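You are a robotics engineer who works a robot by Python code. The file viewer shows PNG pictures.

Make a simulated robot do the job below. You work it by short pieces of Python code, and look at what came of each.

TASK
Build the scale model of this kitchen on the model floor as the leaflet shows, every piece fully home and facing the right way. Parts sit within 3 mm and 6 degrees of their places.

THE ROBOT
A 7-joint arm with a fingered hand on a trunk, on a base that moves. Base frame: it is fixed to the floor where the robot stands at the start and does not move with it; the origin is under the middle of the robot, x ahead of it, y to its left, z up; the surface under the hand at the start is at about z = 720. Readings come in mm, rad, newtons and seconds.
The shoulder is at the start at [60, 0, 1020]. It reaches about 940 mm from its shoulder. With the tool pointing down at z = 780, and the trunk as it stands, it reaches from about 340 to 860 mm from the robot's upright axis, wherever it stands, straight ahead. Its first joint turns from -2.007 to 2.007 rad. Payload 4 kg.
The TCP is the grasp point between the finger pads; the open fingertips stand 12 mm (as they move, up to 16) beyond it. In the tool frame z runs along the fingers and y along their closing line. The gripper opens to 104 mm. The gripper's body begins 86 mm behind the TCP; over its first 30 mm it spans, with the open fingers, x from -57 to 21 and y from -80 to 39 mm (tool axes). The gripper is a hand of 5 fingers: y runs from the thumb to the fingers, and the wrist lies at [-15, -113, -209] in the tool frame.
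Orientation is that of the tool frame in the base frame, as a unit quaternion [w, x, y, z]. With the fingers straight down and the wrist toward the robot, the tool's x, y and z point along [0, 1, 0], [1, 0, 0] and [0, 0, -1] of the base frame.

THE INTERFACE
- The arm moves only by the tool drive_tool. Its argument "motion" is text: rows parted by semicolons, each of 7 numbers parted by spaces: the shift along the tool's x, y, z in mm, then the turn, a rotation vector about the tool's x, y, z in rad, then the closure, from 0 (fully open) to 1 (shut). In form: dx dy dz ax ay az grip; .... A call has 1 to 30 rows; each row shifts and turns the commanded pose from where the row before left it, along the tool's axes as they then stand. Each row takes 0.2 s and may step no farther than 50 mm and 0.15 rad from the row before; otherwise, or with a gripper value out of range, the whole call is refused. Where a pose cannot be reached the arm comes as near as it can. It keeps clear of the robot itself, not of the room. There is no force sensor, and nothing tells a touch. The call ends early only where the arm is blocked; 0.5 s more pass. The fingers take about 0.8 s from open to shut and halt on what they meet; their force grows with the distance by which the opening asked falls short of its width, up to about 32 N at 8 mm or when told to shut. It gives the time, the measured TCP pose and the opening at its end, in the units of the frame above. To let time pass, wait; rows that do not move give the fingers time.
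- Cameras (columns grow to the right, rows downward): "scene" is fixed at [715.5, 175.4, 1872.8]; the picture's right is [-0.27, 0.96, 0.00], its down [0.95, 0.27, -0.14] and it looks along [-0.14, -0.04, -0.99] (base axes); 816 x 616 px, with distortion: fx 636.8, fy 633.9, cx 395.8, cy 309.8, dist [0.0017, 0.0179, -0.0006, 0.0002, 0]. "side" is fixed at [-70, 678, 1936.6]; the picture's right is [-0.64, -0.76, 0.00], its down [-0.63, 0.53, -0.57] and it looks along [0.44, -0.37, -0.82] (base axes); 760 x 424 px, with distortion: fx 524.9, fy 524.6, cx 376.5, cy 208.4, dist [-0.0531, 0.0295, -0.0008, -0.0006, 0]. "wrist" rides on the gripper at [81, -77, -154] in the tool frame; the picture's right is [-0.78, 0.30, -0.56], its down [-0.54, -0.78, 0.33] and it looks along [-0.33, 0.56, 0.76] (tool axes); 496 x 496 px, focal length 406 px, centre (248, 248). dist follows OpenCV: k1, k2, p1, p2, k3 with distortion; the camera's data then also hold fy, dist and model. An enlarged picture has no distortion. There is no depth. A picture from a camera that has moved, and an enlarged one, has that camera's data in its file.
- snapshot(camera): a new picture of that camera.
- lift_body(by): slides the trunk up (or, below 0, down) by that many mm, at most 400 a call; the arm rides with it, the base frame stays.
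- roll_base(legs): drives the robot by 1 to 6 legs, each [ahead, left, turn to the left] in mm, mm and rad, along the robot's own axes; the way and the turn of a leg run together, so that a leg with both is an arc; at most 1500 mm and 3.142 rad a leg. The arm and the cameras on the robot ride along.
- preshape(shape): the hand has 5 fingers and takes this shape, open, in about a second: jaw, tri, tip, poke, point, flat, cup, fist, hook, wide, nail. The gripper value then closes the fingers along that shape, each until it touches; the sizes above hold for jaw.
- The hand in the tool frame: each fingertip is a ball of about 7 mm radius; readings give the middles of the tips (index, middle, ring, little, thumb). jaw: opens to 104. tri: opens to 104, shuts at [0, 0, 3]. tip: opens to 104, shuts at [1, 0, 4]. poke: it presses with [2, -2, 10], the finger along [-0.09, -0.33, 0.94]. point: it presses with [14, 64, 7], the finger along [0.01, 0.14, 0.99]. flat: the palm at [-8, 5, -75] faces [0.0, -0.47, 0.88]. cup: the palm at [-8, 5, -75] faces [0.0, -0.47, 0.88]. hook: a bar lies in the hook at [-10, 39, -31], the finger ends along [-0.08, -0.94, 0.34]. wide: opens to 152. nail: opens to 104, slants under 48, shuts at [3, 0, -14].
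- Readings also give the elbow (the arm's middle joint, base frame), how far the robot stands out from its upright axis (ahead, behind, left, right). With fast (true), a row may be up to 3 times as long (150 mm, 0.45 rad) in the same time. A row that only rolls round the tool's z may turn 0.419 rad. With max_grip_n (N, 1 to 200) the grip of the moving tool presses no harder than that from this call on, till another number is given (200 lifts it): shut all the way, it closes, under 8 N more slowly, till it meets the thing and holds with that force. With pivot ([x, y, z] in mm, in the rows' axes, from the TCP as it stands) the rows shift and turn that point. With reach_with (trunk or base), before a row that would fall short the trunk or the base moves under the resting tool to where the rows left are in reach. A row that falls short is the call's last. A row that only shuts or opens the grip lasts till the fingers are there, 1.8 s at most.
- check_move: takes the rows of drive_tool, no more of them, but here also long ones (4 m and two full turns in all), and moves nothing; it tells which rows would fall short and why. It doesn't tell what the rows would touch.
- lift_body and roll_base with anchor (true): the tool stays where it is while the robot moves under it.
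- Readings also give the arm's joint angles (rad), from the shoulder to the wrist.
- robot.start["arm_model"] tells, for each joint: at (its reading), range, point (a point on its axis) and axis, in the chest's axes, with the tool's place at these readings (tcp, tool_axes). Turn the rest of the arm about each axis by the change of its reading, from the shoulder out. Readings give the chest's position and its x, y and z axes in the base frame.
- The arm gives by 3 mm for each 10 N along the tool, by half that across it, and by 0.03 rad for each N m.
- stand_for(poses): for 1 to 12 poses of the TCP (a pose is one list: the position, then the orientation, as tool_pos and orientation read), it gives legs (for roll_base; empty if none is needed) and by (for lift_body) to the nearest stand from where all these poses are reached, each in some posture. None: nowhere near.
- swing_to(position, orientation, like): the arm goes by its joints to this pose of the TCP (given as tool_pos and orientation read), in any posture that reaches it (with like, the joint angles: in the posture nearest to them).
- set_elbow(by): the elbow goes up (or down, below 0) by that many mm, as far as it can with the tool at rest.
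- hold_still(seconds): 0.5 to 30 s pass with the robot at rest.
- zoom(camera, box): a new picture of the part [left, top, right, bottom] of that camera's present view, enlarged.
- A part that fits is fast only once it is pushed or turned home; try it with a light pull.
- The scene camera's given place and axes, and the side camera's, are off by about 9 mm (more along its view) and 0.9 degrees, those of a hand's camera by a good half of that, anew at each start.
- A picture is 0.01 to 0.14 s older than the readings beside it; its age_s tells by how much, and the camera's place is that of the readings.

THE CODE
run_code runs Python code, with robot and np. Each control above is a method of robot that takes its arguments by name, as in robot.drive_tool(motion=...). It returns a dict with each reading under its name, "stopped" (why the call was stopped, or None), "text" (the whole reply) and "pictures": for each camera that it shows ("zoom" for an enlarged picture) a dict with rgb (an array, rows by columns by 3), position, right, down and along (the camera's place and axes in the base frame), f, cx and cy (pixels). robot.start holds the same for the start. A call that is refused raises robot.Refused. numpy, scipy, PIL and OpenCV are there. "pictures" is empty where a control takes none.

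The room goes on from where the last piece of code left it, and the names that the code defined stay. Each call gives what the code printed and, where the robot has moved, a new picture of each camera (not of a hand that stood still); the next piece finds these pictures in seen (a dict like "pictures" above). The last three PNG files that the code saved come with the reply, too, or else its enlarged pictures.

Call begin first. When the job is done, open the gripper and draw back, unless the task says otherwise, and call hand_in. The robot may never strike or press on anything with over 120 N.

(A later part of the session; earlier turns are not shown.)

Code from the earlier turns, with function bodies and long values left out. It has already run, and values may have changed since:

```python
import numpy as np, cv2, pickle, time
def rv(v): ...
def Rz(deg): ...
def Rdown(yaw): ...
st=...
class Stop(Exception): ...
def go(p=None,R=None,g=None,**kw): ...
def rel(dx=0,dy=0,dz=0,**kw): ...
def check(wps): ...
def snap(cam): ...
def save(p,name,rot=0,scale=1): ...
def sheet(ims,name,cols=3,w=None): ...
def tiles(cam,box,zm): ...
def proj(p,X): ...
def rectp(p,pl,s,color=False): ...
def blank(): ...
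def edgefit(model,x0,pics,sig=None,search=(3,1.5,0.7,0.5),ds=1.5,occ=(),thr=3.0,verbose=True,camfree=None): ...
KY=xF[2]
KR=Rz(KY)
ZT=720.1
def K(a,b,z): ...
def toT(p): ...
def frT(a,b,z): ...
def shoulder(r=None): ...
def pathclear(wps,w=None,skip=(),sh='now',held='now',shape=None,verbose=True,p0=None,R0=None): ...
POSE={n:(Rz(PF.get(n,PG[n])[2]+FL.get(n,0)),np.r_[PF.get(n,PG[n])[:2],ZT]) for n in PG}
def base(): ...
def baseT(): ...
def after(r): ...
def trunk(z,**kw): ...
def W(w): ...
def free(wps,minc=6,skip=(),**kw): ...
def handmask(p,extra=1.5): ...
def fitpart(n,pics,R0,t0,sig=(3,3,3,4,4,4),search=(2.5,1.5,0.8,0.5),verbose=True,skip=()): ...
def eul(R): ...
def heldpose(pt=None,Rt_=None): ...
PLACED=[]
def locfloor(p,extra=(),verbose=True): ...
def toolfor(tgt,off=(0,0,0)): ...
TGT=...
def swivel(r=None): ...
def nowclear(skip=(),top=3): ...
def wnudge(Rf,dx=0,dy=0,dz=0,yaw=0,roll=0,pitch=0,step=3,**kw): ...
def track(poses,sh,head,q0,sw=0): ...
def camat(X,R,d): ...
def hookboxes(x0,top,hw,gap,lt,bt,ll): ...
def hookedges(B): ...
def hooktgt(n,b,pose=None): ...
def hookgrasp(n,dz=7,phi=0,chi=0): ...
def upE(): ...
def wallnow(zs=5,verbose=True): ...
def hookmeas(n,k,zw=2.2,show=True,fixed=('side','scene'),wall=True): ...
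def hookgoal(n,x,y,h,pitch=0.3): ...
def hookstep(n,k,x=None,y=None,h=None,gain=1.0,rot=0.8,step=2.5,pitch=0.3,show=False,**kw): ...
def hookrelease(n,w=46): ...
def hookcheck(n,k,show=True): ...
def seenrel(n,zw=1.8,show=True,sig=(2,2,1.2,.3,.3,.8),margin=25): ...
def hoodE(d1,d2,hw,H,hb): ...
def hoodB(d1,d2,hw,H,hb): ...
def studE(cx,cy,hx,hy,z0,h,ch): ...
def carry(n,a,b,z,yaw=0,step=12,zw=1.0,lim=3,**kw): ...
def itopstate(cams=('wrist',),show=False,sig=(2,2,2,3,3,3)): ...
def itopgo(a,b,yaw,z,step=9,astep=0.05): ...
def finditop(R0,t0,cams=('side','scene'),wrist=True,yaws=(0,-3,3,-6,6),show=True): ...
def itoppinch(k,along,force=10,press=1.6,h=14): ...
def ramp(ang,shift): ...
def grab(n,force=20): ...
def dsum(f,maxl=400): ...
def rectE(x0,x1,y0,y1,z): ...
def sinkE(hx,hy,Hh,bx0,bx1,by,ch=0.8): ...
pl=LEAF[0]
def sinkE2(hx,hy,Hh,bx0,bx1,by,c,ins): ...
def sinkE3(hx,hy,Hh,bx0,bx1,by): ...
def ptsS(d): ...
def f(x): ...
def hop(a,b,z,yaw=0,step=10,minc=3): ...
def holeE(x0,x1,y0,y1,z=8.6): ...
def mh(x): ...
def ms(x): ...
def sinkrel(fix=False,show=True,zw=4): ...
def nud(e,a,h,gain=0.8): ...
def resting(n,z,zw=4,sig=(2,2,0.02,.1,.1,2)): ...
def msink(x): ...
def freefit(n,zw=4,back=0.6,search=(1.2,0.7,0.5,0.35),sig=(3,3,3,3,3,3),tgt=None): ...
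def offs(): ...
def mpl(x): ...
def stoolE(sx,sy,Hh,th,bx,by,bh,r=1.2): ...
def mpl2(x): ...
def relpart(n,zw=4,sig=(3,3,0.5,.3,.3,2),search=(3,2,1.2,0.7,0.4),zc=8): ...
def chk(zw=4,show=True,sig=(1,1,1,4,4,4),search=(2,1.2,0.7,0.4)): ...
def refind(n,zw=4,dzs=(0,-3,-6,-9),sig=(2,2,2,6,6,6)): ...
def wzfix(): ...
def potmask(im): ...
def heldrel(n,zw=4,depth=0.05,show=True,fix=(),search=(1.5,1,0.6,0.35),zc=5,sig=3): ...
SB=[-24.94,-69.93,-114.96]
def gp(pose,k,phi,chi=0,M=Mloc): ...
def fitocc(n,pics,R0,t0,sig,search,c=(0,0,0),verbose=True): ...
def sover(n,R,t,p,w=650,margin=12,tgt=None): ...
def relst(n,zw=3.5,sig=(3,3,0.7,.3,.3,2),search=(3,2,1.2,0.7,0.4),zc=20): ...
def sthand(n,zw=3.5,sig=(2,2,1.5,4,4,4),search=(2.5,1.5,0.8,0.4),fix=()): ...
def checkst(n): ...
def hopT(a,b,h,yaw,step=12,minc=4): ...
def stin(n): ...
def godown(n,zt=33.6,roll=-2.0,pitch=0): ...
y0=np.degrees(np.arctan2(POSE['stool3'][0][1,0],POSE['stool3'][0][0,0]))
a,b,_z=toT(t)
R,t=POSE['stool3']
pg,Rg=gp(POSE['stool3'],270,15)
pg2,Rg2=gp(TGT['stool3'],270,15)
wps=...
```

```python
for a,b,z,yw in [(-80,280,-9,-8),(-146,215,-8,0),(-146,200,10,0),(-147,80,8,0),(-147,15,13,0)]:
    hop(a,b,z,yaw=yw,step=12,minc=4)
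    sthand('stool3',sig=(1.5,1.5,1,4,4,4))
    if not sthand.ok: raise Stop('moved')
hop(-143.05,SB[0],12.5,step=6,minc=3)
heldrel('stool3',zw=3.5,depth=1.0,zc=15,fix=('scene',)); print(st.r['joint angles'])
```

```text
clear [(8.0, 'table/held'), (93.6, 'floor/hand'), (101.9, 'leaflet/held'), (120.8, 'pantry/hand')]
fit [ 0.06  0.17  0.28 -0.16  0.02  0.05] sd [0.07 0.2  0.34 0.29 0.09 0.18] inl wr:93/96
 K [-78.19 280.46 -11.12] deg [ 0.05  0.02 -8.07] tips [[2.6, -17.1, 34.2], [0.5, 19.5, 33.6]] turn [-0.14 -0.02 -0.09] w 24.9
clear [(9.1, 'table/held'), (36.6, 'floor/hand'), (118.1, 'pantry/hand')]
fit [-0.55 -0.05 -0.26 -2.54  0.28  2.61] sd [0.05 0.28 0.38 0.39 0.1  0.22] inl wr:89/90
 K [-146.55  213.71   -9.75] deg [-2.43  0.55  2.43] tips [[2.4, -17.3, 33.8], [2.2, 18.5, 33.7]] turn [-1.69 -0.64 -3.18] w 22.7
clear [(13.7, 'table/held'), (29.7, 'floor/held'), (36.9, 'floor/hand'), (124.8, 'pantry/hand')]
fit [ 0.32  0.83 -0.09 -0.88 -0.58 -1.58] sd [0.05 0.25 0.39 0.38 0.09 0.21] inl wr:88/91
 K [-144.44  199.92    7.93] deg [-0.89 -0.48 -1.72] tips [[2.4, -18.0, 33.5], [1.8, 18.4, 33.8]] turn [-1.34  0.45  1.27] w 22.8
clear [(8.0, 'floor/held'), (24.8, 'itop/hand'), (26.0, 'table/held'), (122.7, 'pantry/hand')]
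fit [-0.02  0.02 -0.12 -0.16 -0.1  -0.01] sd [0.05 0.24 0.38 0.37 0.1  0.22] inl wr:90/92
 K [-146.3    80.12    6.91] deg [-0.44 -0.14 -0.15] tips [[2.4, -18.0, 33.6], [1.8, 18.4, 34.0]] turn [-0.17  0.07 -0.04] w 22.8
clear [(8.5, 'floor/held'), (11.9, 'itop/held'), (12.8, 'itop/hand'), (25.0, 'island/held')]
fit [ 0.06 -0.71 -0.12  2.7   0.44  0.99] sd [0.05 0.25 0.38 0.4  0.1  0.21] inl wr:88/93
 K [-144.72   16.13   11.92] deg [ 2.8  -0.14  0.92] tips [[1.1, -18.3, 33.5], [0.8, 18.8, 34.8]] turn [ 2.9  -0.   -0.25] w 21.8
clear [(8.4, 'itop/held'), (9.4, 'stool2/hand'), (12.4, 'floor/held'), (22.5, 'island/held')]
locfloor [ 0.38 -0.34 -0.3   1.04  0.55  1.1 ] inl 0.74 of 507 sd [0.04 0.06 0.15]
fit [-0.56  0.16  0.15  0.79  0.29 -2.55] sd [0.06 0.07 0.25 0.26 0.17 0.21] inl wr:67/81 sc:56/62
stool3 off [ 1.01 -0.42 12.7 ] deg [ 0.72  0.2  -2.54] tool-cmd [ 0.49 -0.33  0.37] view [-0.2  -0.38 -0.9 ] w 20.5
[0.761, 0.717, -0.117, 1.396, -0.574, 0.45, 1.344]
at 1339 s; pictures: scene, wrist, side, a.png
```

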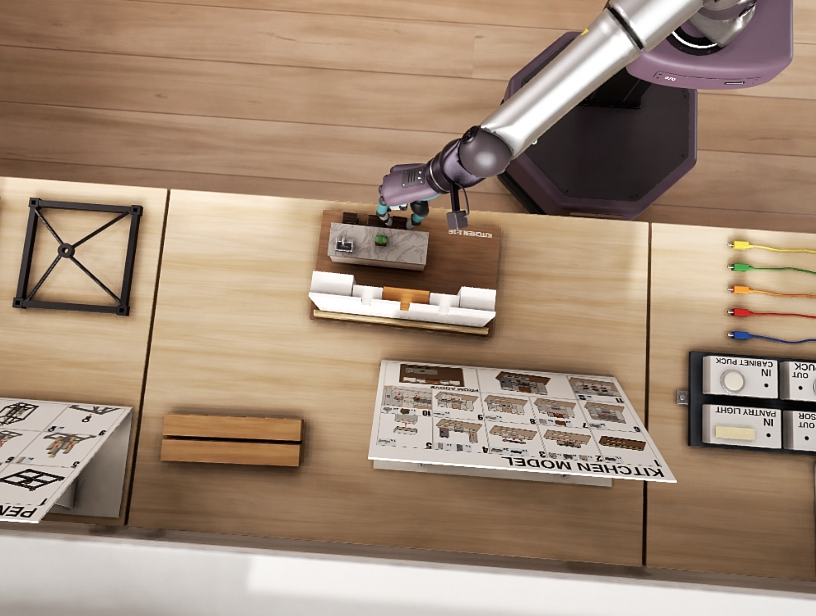

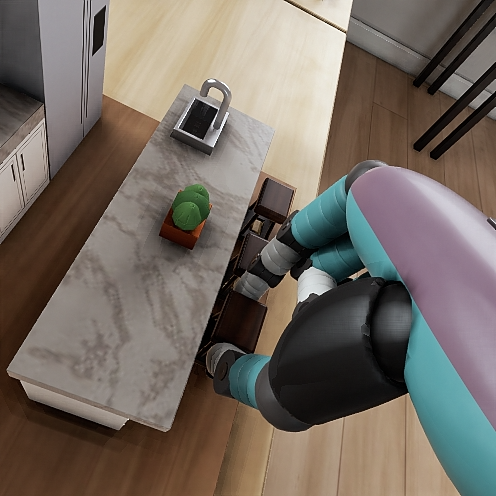

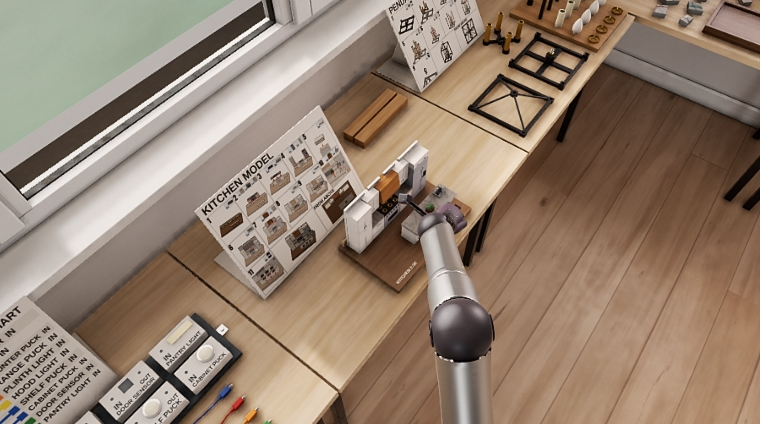

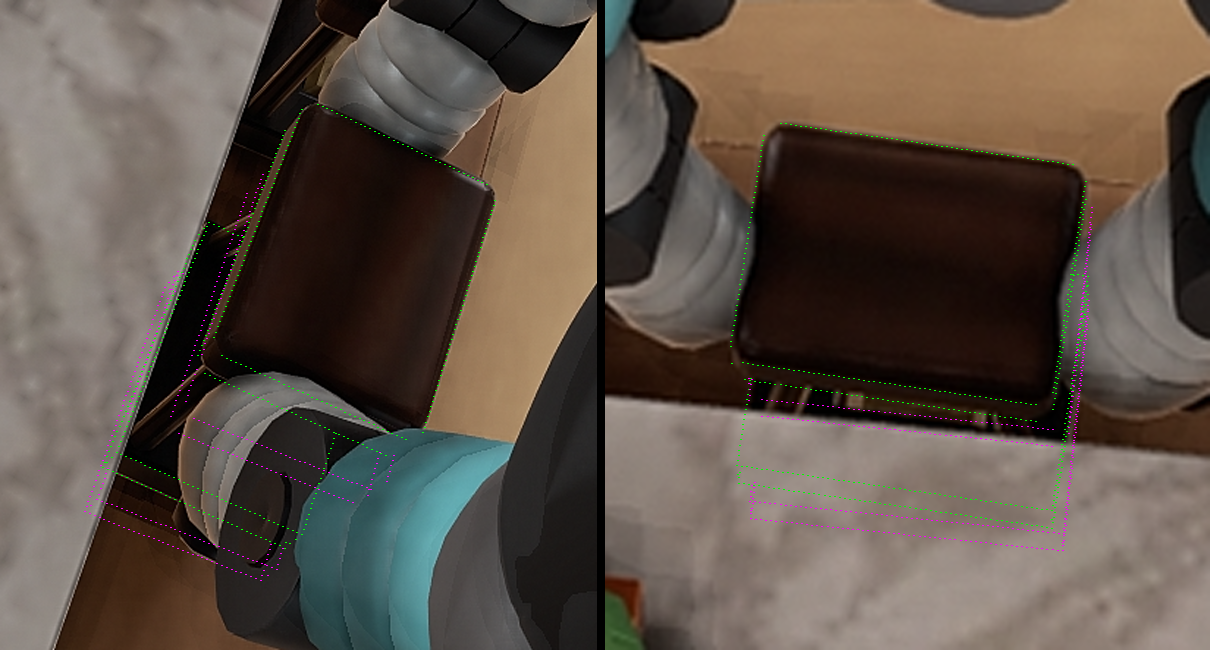

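```python
stin('stool3')
```

```text
locfloor [ 0.17  1.32  0.04  1.52 -0.04  0.46] inl 0.66 of 561 sd [0.04 0.06 0.14]
fit [ 0.08  0.01  0.35  0.72 -1.53  2.15] sd [0.04 0.08 0.31 0.3  0.13 0.24] inl wr:86/96 sc:52/64
stool3 off [0.69 0.06 8.  ] deg [ 0.76 -1.82  1.26] tool-cmd [ 0.42 -0.23 -0.02] view [-0.18 -0.4  -0.9 ] w 21.3
locfloor [ 0.54  1.13 -0.11  2.07  0.92  0.06] inl 0.73 of 512 sd [0.04 0.06 0.14]
fit [ 0.18  0.16 -0.16  0.35  1.44 -1.59] sd [0.18 0.12 0.28 0.35 0.53 0.24] inl wr:50/54 sc:58/60
stool3 off [0.14 0.7  8.04] deg [ 0.61  1.   -1.22] tool-cmd [ 0.89  0.17 -0.75] view [-0.21 -0.4  -0.89] w 22.2
locfloor [-0.14  0.12 -0.22  1.07  1.01 -0.56] inl 0.72 of 505 sd [0.04 0.06 0.14]
fit [ 0.49 -0.19  0.04 -1.57  1.21  0.38] sd [0.04 0.06 0.24 0.3  0.12 0.23] inl wr:70/73 sc:48/56
stool3 off [-0.94  0.36  3.42] deg [-0.58  2.   -0.3 ] tool-cmd [ 0.68  0.33 -0.38] view [-0.2  -0.4  -0.89] w 22.0
at 1343 s; pictures: scene, wrist, side, a.png
```

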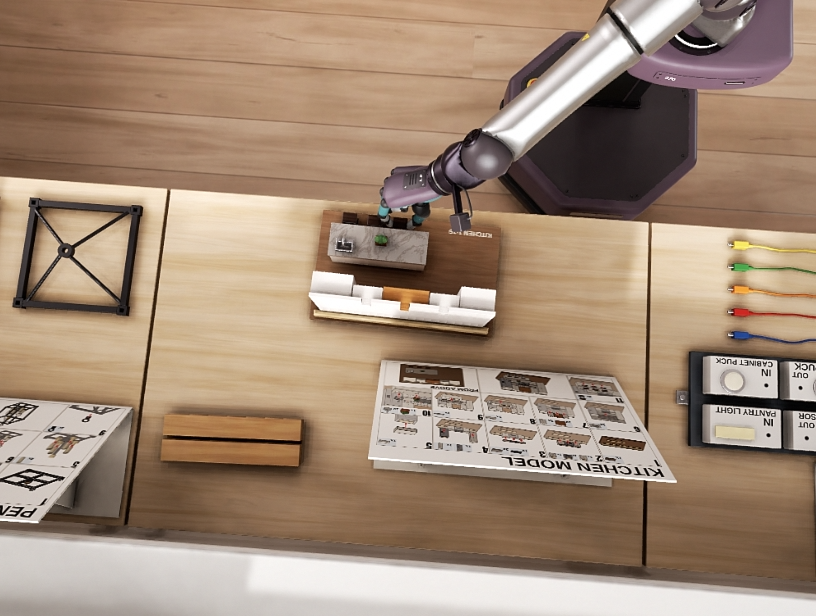

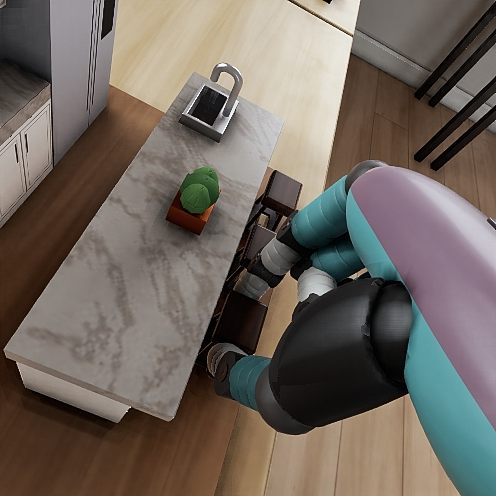

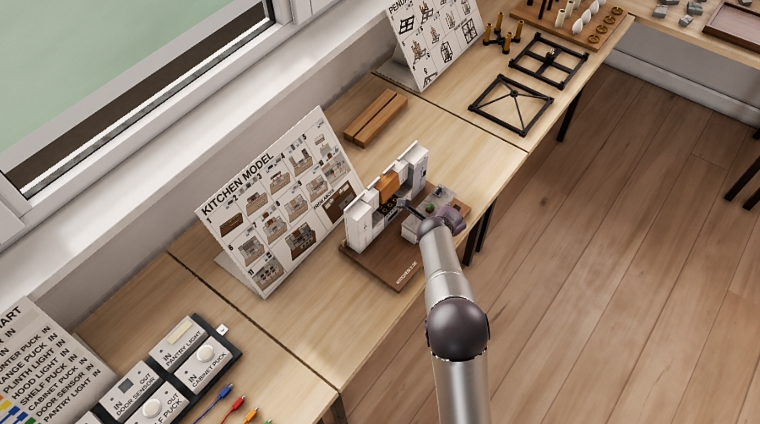

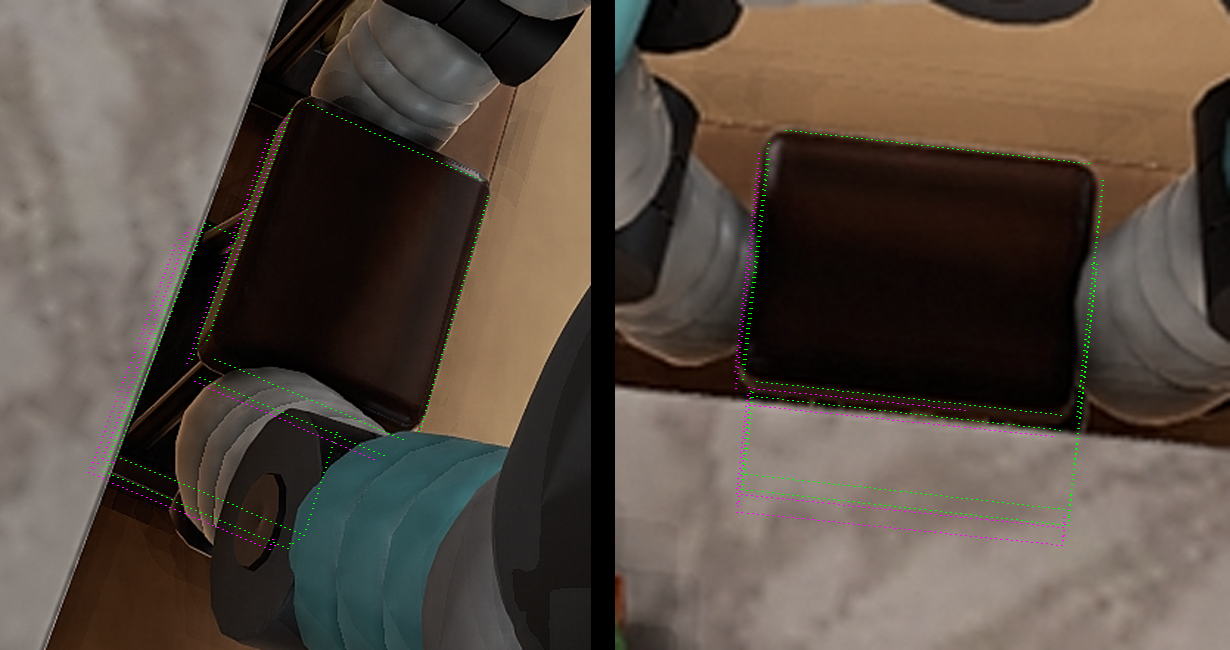

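```python
wnudge(KR,dx=-0.2,dy=-0.3,dz=-4.6,step=1.5)
heldrel('stool3',zw=3.5,depth=0.5,zc=15,fix=('scene',),search=(2.5,1.5,0.8,0.4))
print(st.r['fingertips'], (POSE['stool3'][1]+POSE['stool3'][0]@[0,0,37]-TGT['stool3'][1])@KR)
```

```text
locfloor [-0.51 -0.36  0.    1.    2.47  0.92] inl 0.71 of 493 sd [0.04 0.06 0.14]
fit [ 0.31  0.14  0.35 -0.77  0.39  0.39] sd [0.06 0.1  0.3  0.45 0.14 0.24] inl wr:66/70 sc:18/39
stool3 off [-1.77 -0.68 -0.9 ] deg [-1.29  2.53  0.11] tool-cmd [ 0.48 -0.34  0.27] view [-0.2  -0.4  -0.89] w 20.3
[[0.0, 17.4, 4.2], [-9.5, -1.6, -59.1], [-25.0, -3.7, -65.0], [-36.6, -6.2, -69.8], [-0.4, -18.8, 3.0]] [-0.14  0.15 36.06]
at 1344 s; pictures: scene, wrist, side, a.png
```

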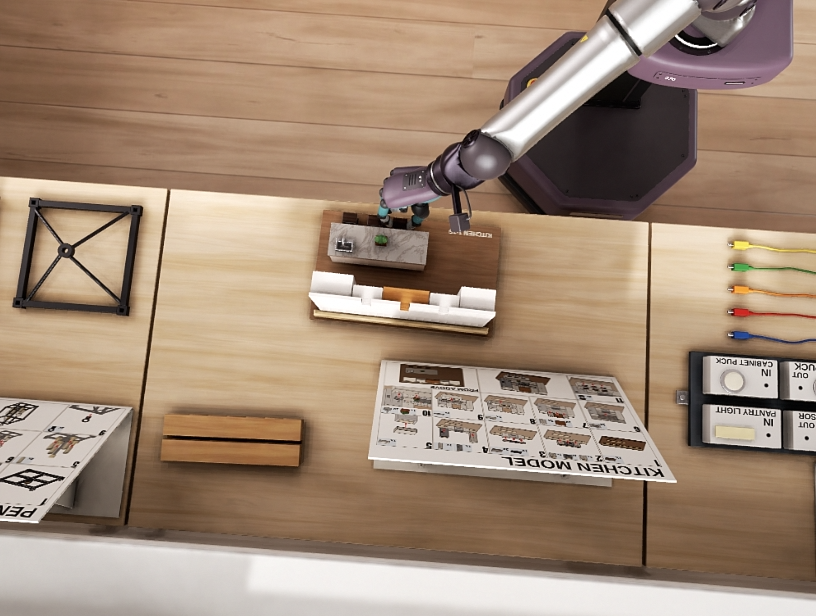

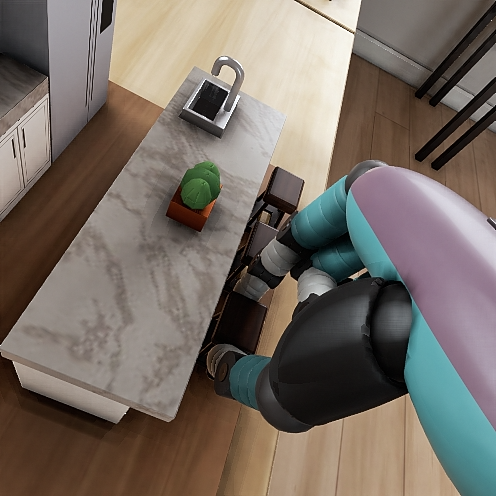

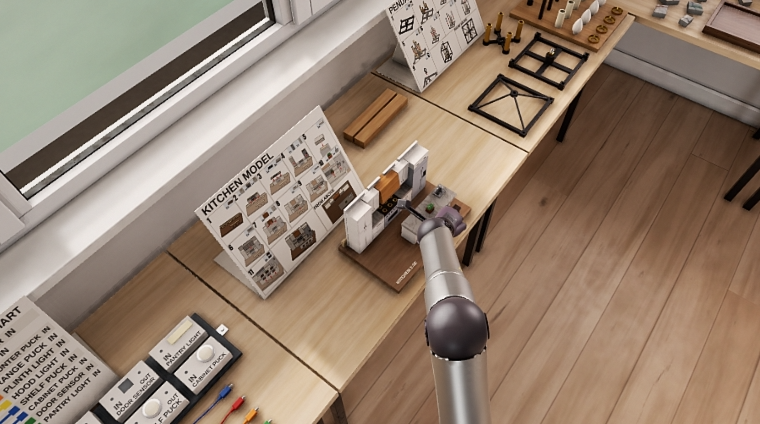

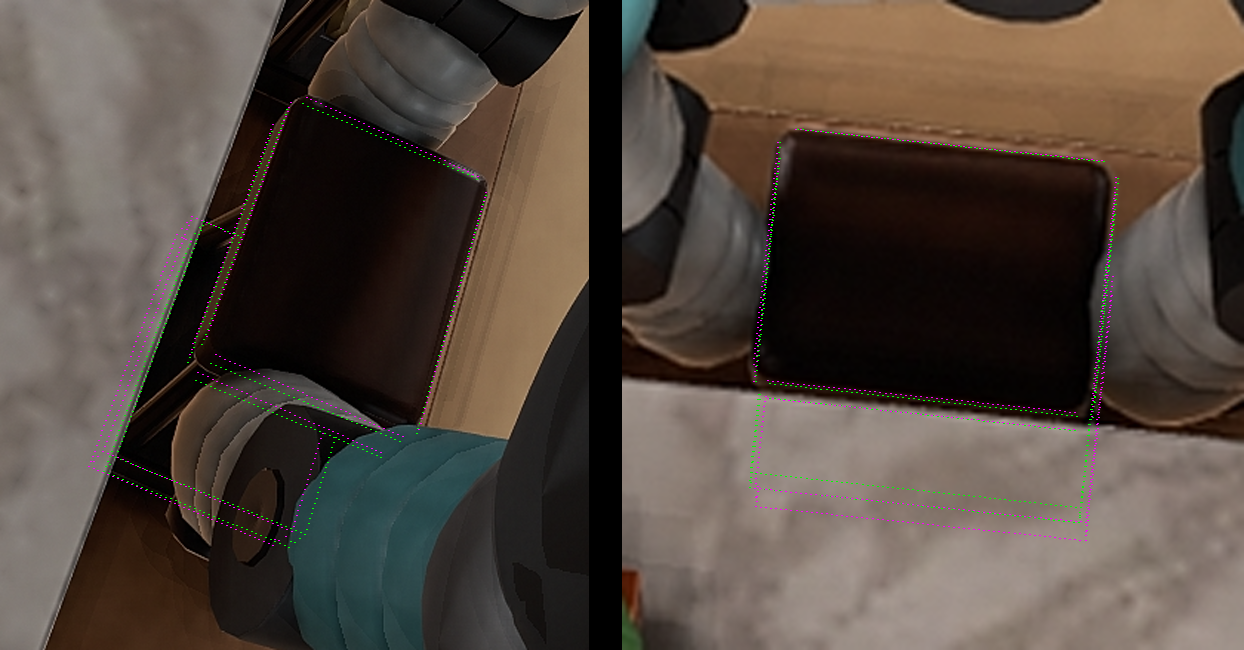

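```python
wnudge(KR,dy=0.4,dz=-1.0,step=1.5)
wnudge(KR,dy=0.3,dz=2.0,step=1.5)
go(g=W(28),quiet=True); st.held=None; robot.hold_still(seconds=0.5)
print(st.r['fingertips'])
wnudge(KR,dx=-2,dz=16,step=4)
POSE['stool3']=TGT['stool3']; PLACED.append('stool3')
free([(st.p+KR@[-15,0,45],st.R,W(38))],minc=3,step=15,quiet=True)
wps=[(K(-150,150,150),Rdown(-40),W(60)),(K(-90,420,200),Rdown(0),W(60))]
c=check(wps)
if c['text'].startswith('every'): free(wps,quiet=True)
sheet(checkst('stool1')+checkst('stool2')+checkst('stool3'),'a.png',cols=4)
print(st.r['joint angles'],st.r['elbow'])
```

```text
[[0.2, 21.5, 4.9], [-9.6, -5.0, -50.4], [-25.3, -5.8, -57.9], [-35.5, -8.7, -63.0], [0.5, -21.9, 2.9]]
clear [(12.7, 'itop/hand'), (15.4, 'stool2/hand'), (16.2, 'stool3/hand'), (41.7, 'plant/hand')]
every row is in reach
fingertips at the last pose, as now bent (base frame): [[412.0, 541.0, 934.0], [382.0, 532.0, 985.0], [379.0, 516.0, 994.0], [378.0, 504.0, 999.0], [359.0, 541.0, 935.0]]
clear [(41.5, 'itop/hand'), (43.5, 'plant/hand'), (54.9, 'stool2/hand'), (57.2, 'stool3/hand')]
fit [-0.21 -0.54 -0.12 -0.25  0.06  0.4 ] sd [0.11 0.11 0.13 0.2  0.19 0.3 ] inl si:90/148 sc:80/98
stool1 off [-0.31 -0.5  -0.12] deg [-0.23  0.1   0.4 ]
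fit [-0.3  -0.55 -0.12 -0.65  0.01  0.43] sd [0.11 0.11 0.14 0.22 0.2  0.32] inl si:86/144 sc:82/90
stool2 off [-0.4  -0.49 -0.12] deg [-0.64  0.13  0.43]
fit [-0.26 -0.13 -0.05 -0.62 -0.27  0.15] sd [0.12 0.11 0.15 0.22 0.2  0.34] inl si:95/162 sc:79/107
stool3 off [-0.28 -0.08 -0.05] deg [-0.66 -0.16  0.15]
[0.759, 0.141, 0.649, 1.742, -0.215, 0.649, 0.202] [-60.9, 482.3, 1249.1]
at 1354 s; pictures: scene, wrist, side
```

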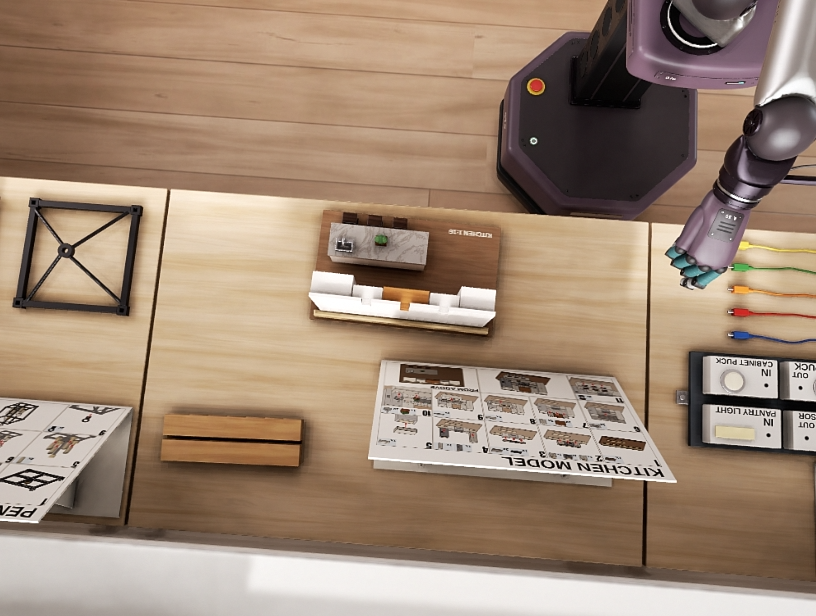

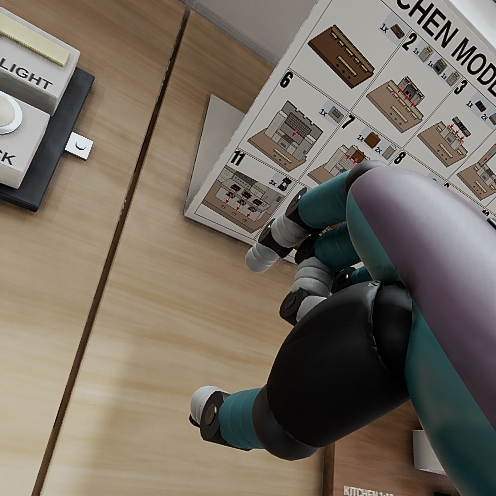

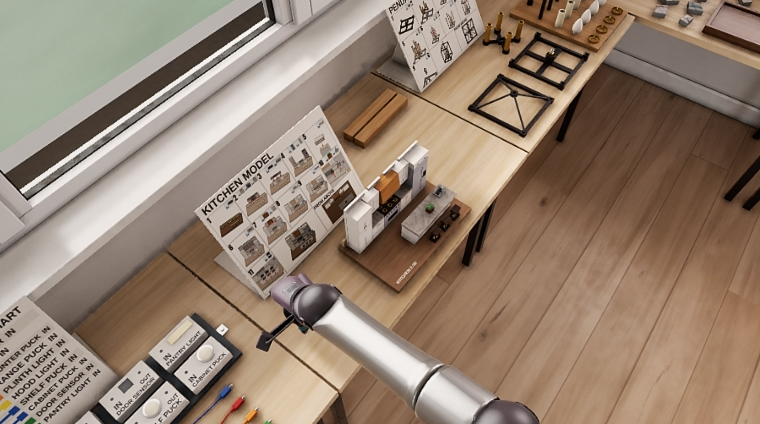

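```python
import copy
POSE_BAK=copy.deepcopy(POSE)
cS=tiles('side',[330,130,480,300],6); cC=tiles('scene',[295,195,515,345],6)
save(cS['rgb'],'a.png'); save(cC['rgb'],'b.png')
for n in ['cabA','range','cabB','cook','ct1','ct2','fridge','pantry','ofc','up1','up2','hood','island','itop','sink','plant']:
    R0,t0=TGT[n]
    R,t=fitpart(n,[cS,cC],R0,t0,sig=(2,2,2,1.5,1.5,1.5),search=(2.5,1.5,0.8,0.5),verbose=False)
    print('%-7s'%n,'off',((t-t0)@KR).round(1),'deg',(eul(R@R0.T)@KR).round(1),'inl',np.round(edgefit.inl,2),'sd',edgefit.sd[:3].round(2))
try: wallnow()
except Exception as e: print(e)
save(cS['rgb'],'a.png'); save(cC['rgb'],'b.png')
```

```text
cabA    off [-0.1  0.1 -0. ] deg [ 0.5  0.4 -0.4] inl [0.96 0.  ] sd [0.82 0.82 1.58]
range   off [-0.3  0.1  1.3] deg [-0.1  0.5 -1.3] inl [0.67 0.  ] sd [0.84 0.78 1.62]
cabB    off [ 0.1  0.2 -0. ] deg [0.4 0.3 0.3] inl [0.97 0.  ] sd [0.81 0.68 1.63]
cook    off [ 0.2 -0.3  0.9] deg [-3.  -1.5 -1.5] inl [0.86 0.  ] sd [0.85 0.78 1.61]
ct1     off [0.4 0.1 0.3] deg [-0.7 -0.9  0.4] inl [0.97 1.  ] sd [0.27 0.26 0.57]
ct2     off [-0.5 -0.1  2.8] deg [-2.1 -1.4 -1.2] inl [0.79 0.36] sd [0.1  0.2  0.25]
fridge  off [-0.7  0.4  1.1] deg [0.1 0.1 0.2] inl [0.95 0.48] sd [0.13 0.15 0.24]
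pantry  off [-0.5  0.2  0.6] deg [ 0.1  0.2 -0. ] inl [0.7  0.74] sd [0.05 0.05 0.1 ]
ofc     off [0.1 0.2 0.6] deg [ 0.1 -0.5 -0.1] inl [0.85 0.81] sd [0.08 0.05 0.12]
up1     off [-0.  -0.2  0.5] deg [ 0.1 -0.4 -0. ] inl [0.91 0.67] sd [0.1  0.13 0.11]
up2     off [ 0.1 -0.3  0.6] deg [-0.  -0.6 -0.1] inl [0.9 0.7] sd [0.08 0.07 0.1 ]
hood    off [-0.1 -0.8  0.5] deg [-0.1 -1.1  0.1] inl [0.77 0.47] sd [0.06 0.06 0.1 ]
island  off [-0.2  0.2 -0.1] deg [0.1 0.5 0.1] inl [0.81 0.86] sd [0.06 0.05 0.17]
itop    off [ 0.5 -0.3  0.7] deg [0.  0.2 0.1] inl [0.83 0.95] sd [0.03 0.03 0.07]
sink    off [-0.1  0.2 -0.6] deg [-0.5 -0.5  0.2] inl [0.66 0.71] sd [0.11 0.09 0.17]
plant   off [ 0.4 -0.2 -0.1] deg [-0.1 -0.9  0.1] inl [0.82 0.86] sd [0.06 0.06 0.17]
wall [ 21.82  -4.64 -11.46] [ 0.05 -0.35 -0.05] inl 0.94
at 1354 s; pictures: a.png, b.png
```

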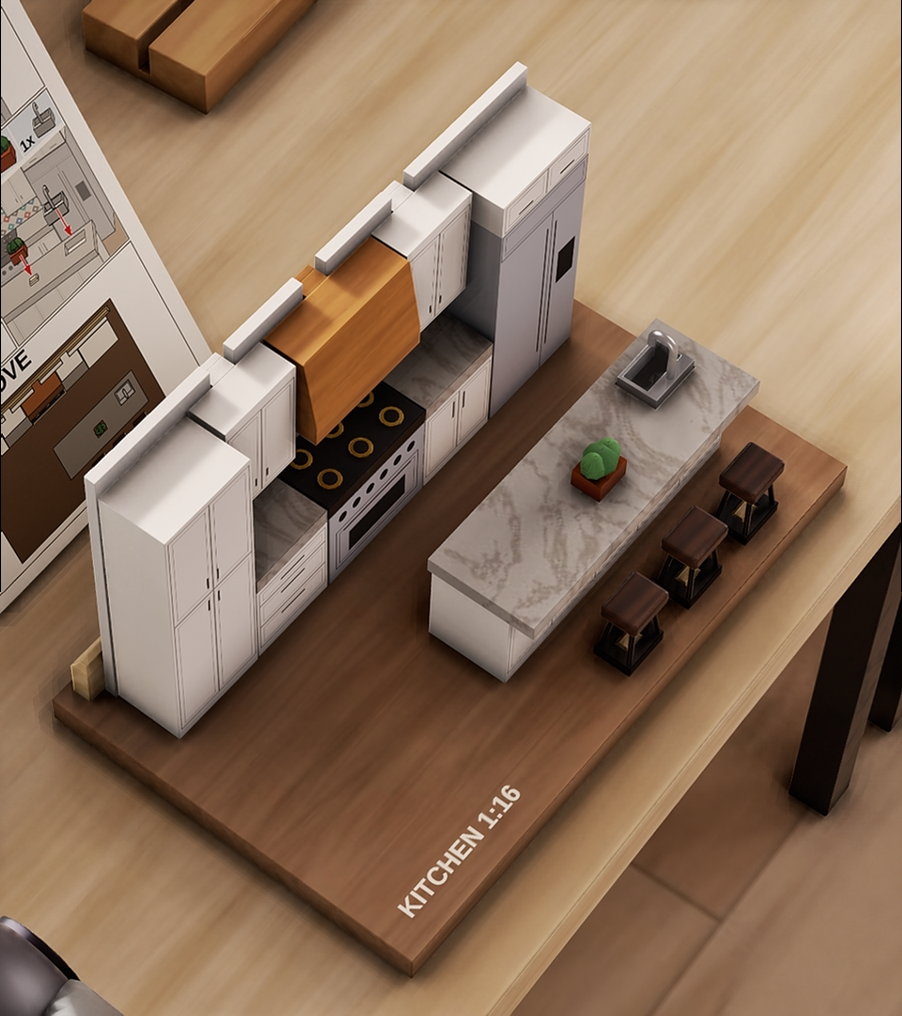

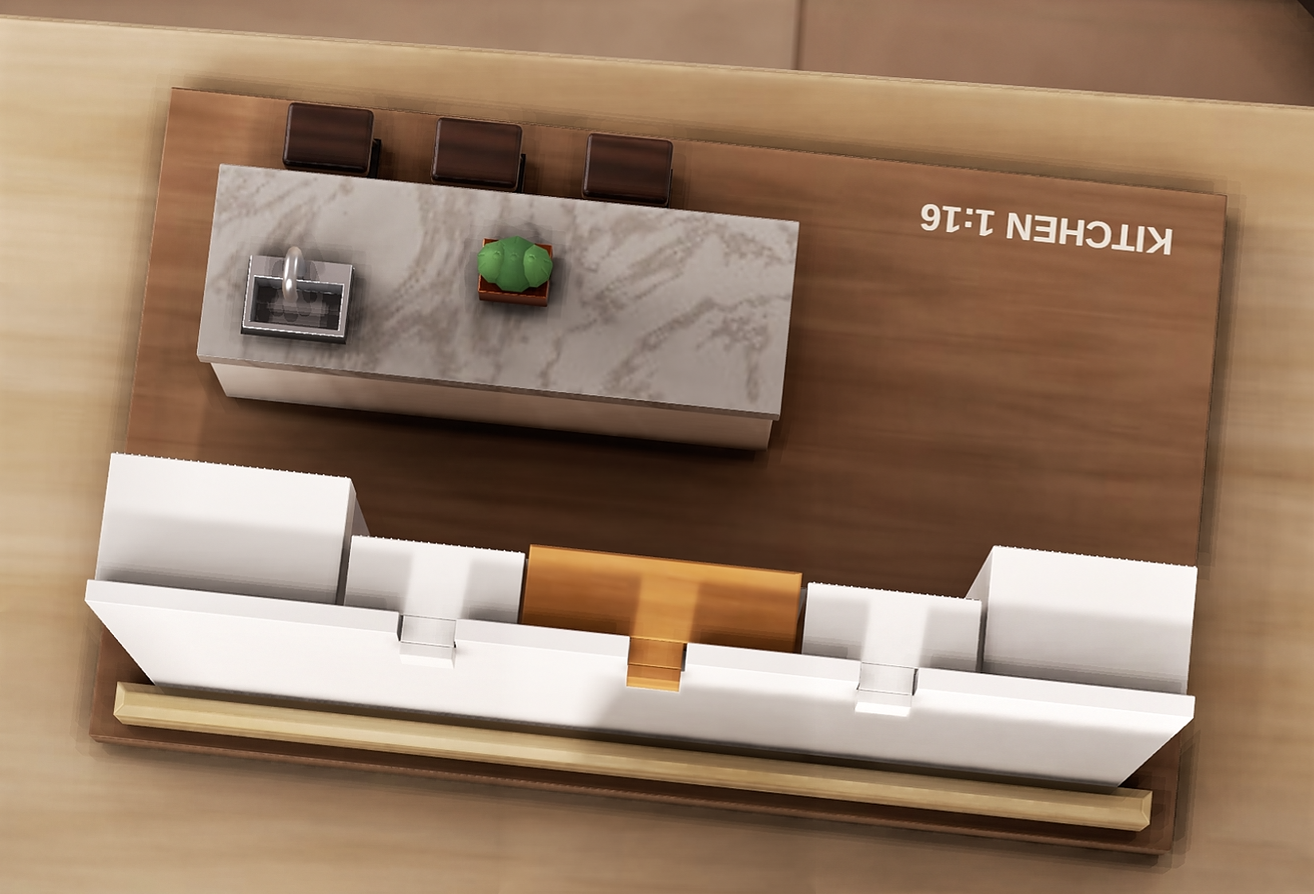

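```python
Rv=Rdown(KY-12)@rv([np.radians(-33),0,0])
print((Rv@[0,0,1])@KR)
if ((Rv@[0,0,1])@KR)[0]<0: Rv=Rdown(KY-12)@rv([np.radians(33),0,0])
pv=K(-165,20,135)
wps=[(K(-140,250,190),Rv,W(60)),(pv,Rv,W(60))]
c=check(wps); print(pathclear(wps))
if c['text'].startswith('every'):
    free(wps,minc=20,quiet=True)
    wide=handmask(snap('wrist')); locfloor(wide)
    u=proj(wide,np.array([K(a,b,z) for a in(-20,) for b in(-160,150) for z in(0,170)]))
    print(u)
    box=[max(0,u[:,0].min()-10),max(0,u[:,1].min()-10),min(496,u[:,0].max()+10),min(496,u[:,1].max()+10)]
    fv=tiles('wrist',box,4); save(fv['rgb'],'a.png')
else: blank()
```

```text
[ 0.53 -0.11 -0.84]
every row is in reach
fingertips at the last pose, as now bent (base frame): [[417.0, 133.0, 890.0], [355.0, 125.0, 910.0], [347.0, 110.0, 916.0], [343.0, 98.0, 920.0], [354.0, 134.0, 850.0]]
clear [(77.7, 'itop/hand'), (85.2, 'plant/hand'), (85.4, 'stool3/hand'), (96.5, 'island/hand')]
[(77.7, 'itop/hand'), (85.2, 'plant/hand'), (85.4, 'stool3/hand'), (96.5, 'island/hand')]
clear [(77.7, 'itop/hand'), (85.2, 'plant/hand'), (85.4, 'stool3/hand'), (96.5, 'island/hand')]
locfloor [-0.05  0.26 -0.36  0.37 -0.63  0.5 ] inl 0.55 of 1682 sd [0.11 0.13 0.15]
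[[260.66 359.18]
 [376.84 248.11]
 [-73.22 233.5 ]
 [ 39.23   7.7 ]]
at 1358 s; pictures: scene, wrist, side, a.png
```

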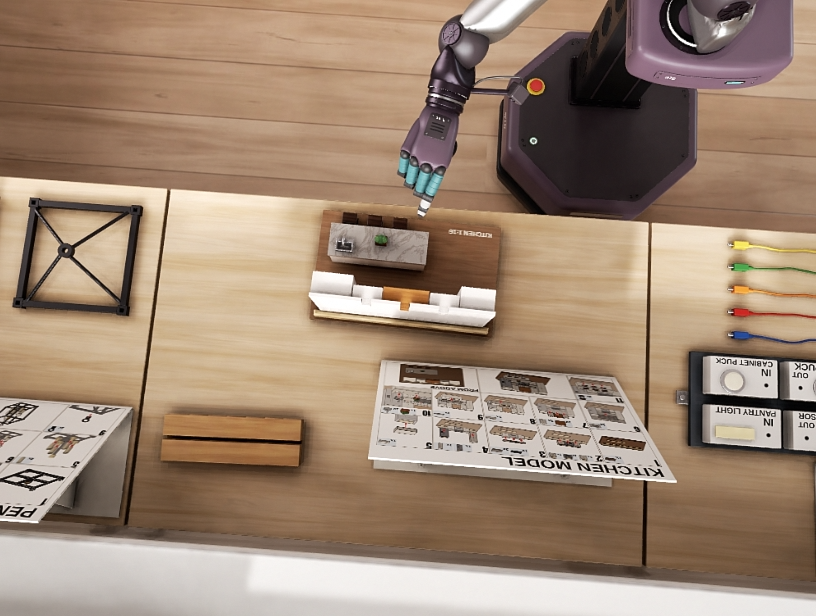

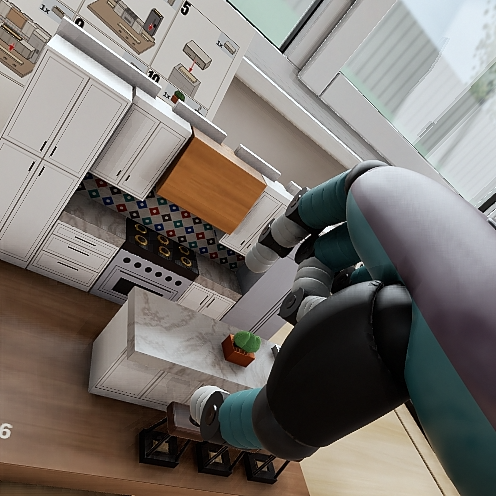

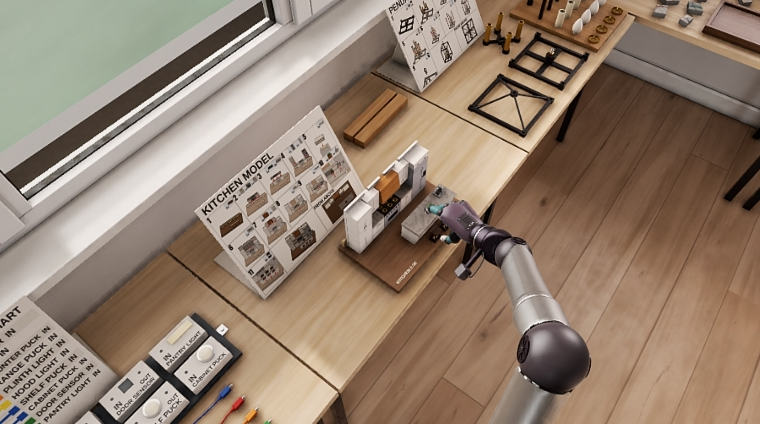

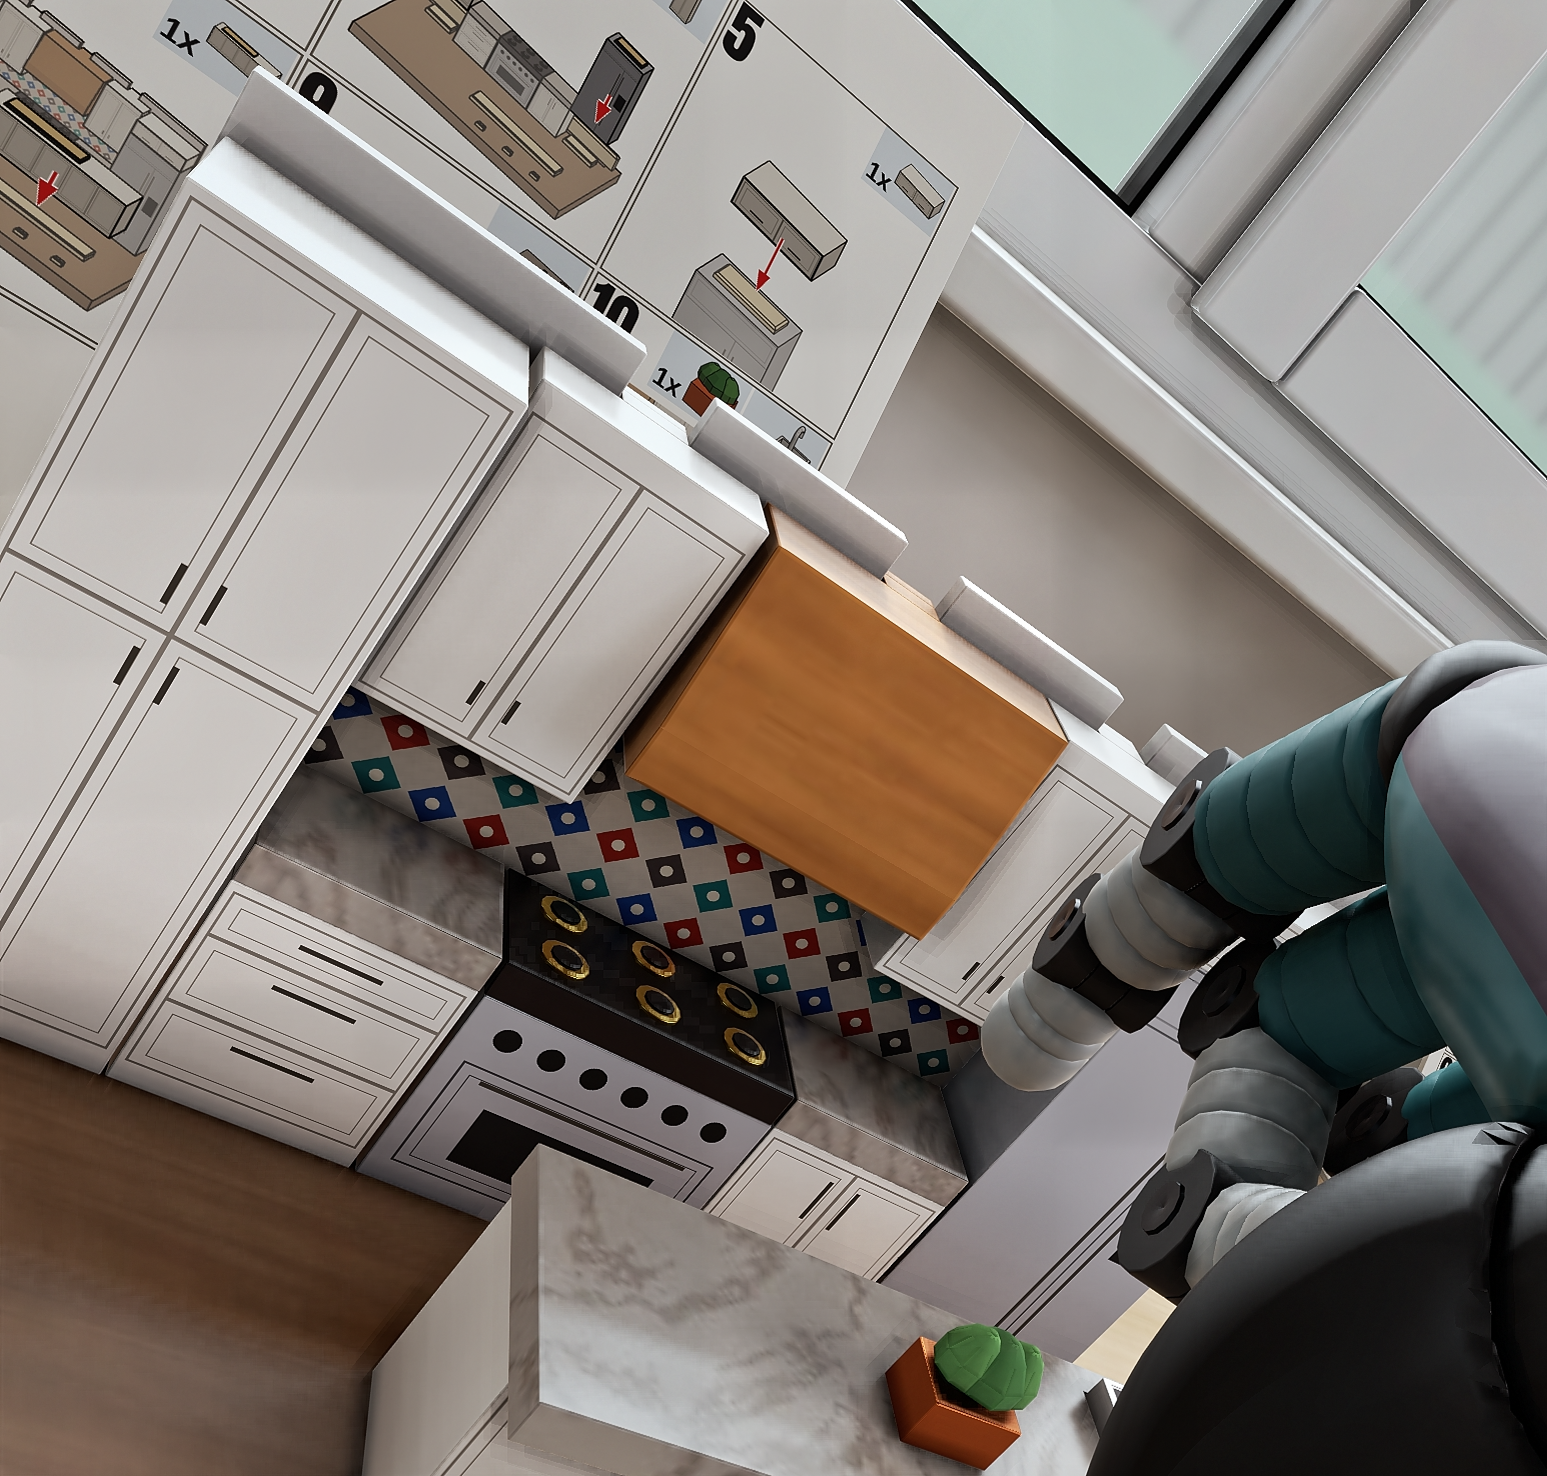

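```python
fv['Rt']=wide['Rt']
for n in ['cabA','range','cabB','cook','ct1','ct2','pantry','up2','hood']:
    R0,t0=TGT[n]
    R,t=fitpart(n,[fv,cS],R0,t0,sig=(1,1,2,1.5,1.5,1.5),search=(2,1.2,0.7,0.4),verbose=False)
    print('%-7s'%n,'off',((t-t0)@KR).round(1),'deg',(eul(R@R0.T)@KR).round(1),'inl',np.round(edgefit.inl,2))
z1=tiles('wrist',[120,385,310,496],4)
save(z1['rgb'],'a.png')
g,m=rectp(tiles('side',[300,150,365,215],6),pl,9,color=True)
save(np.hstack([g[1080:1800,2950:3720],cv2.resize(g[2200:2560,3100:3485],(770,720),interpolation=cv2.INTER_CUBIC)]),'b.png')
```

```text
cabA    off [-0.1 -0.   0. ] deg [ 0.2  0.4 -0.5] inl [1.   0.96]
range   off [-0.2 -0.2 -0.1] deg [-0.9  1.  -1.5] inl [0.63 0.48]
cabB    off [-0.1  0.4  0.2] deg [0.2 0.4 0.2] inl [0.96 0.95]
cook    off [-0.2  0.5  0.5] deg [-0.8  0.7 -1.7] inl [0.91 0.56]
ct1     off [0.1 0.2 0.4] deg [0.1 0.2 0.8] inl [0.8  0.92]
ct2     off [ 0.3 -0.5  0.2] deg [-0.   0.1 -0.8] inl [0.84 0.87]
pantry  off [-0.8  0.2  0.7] deg [ 0.1  0.3 -0. ] inl [0.96 0.64]
up2     off [-0.  -0.2  0.6] deg [-0.  -0.5 -0.1] inl [0.98 0.9 ]
hood    off [-0.1 -0.8  0.5] deg [ 0. -1.  0.] inl [0.96 0.76]
at 1358 s; pictures: a.png, b.png
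```

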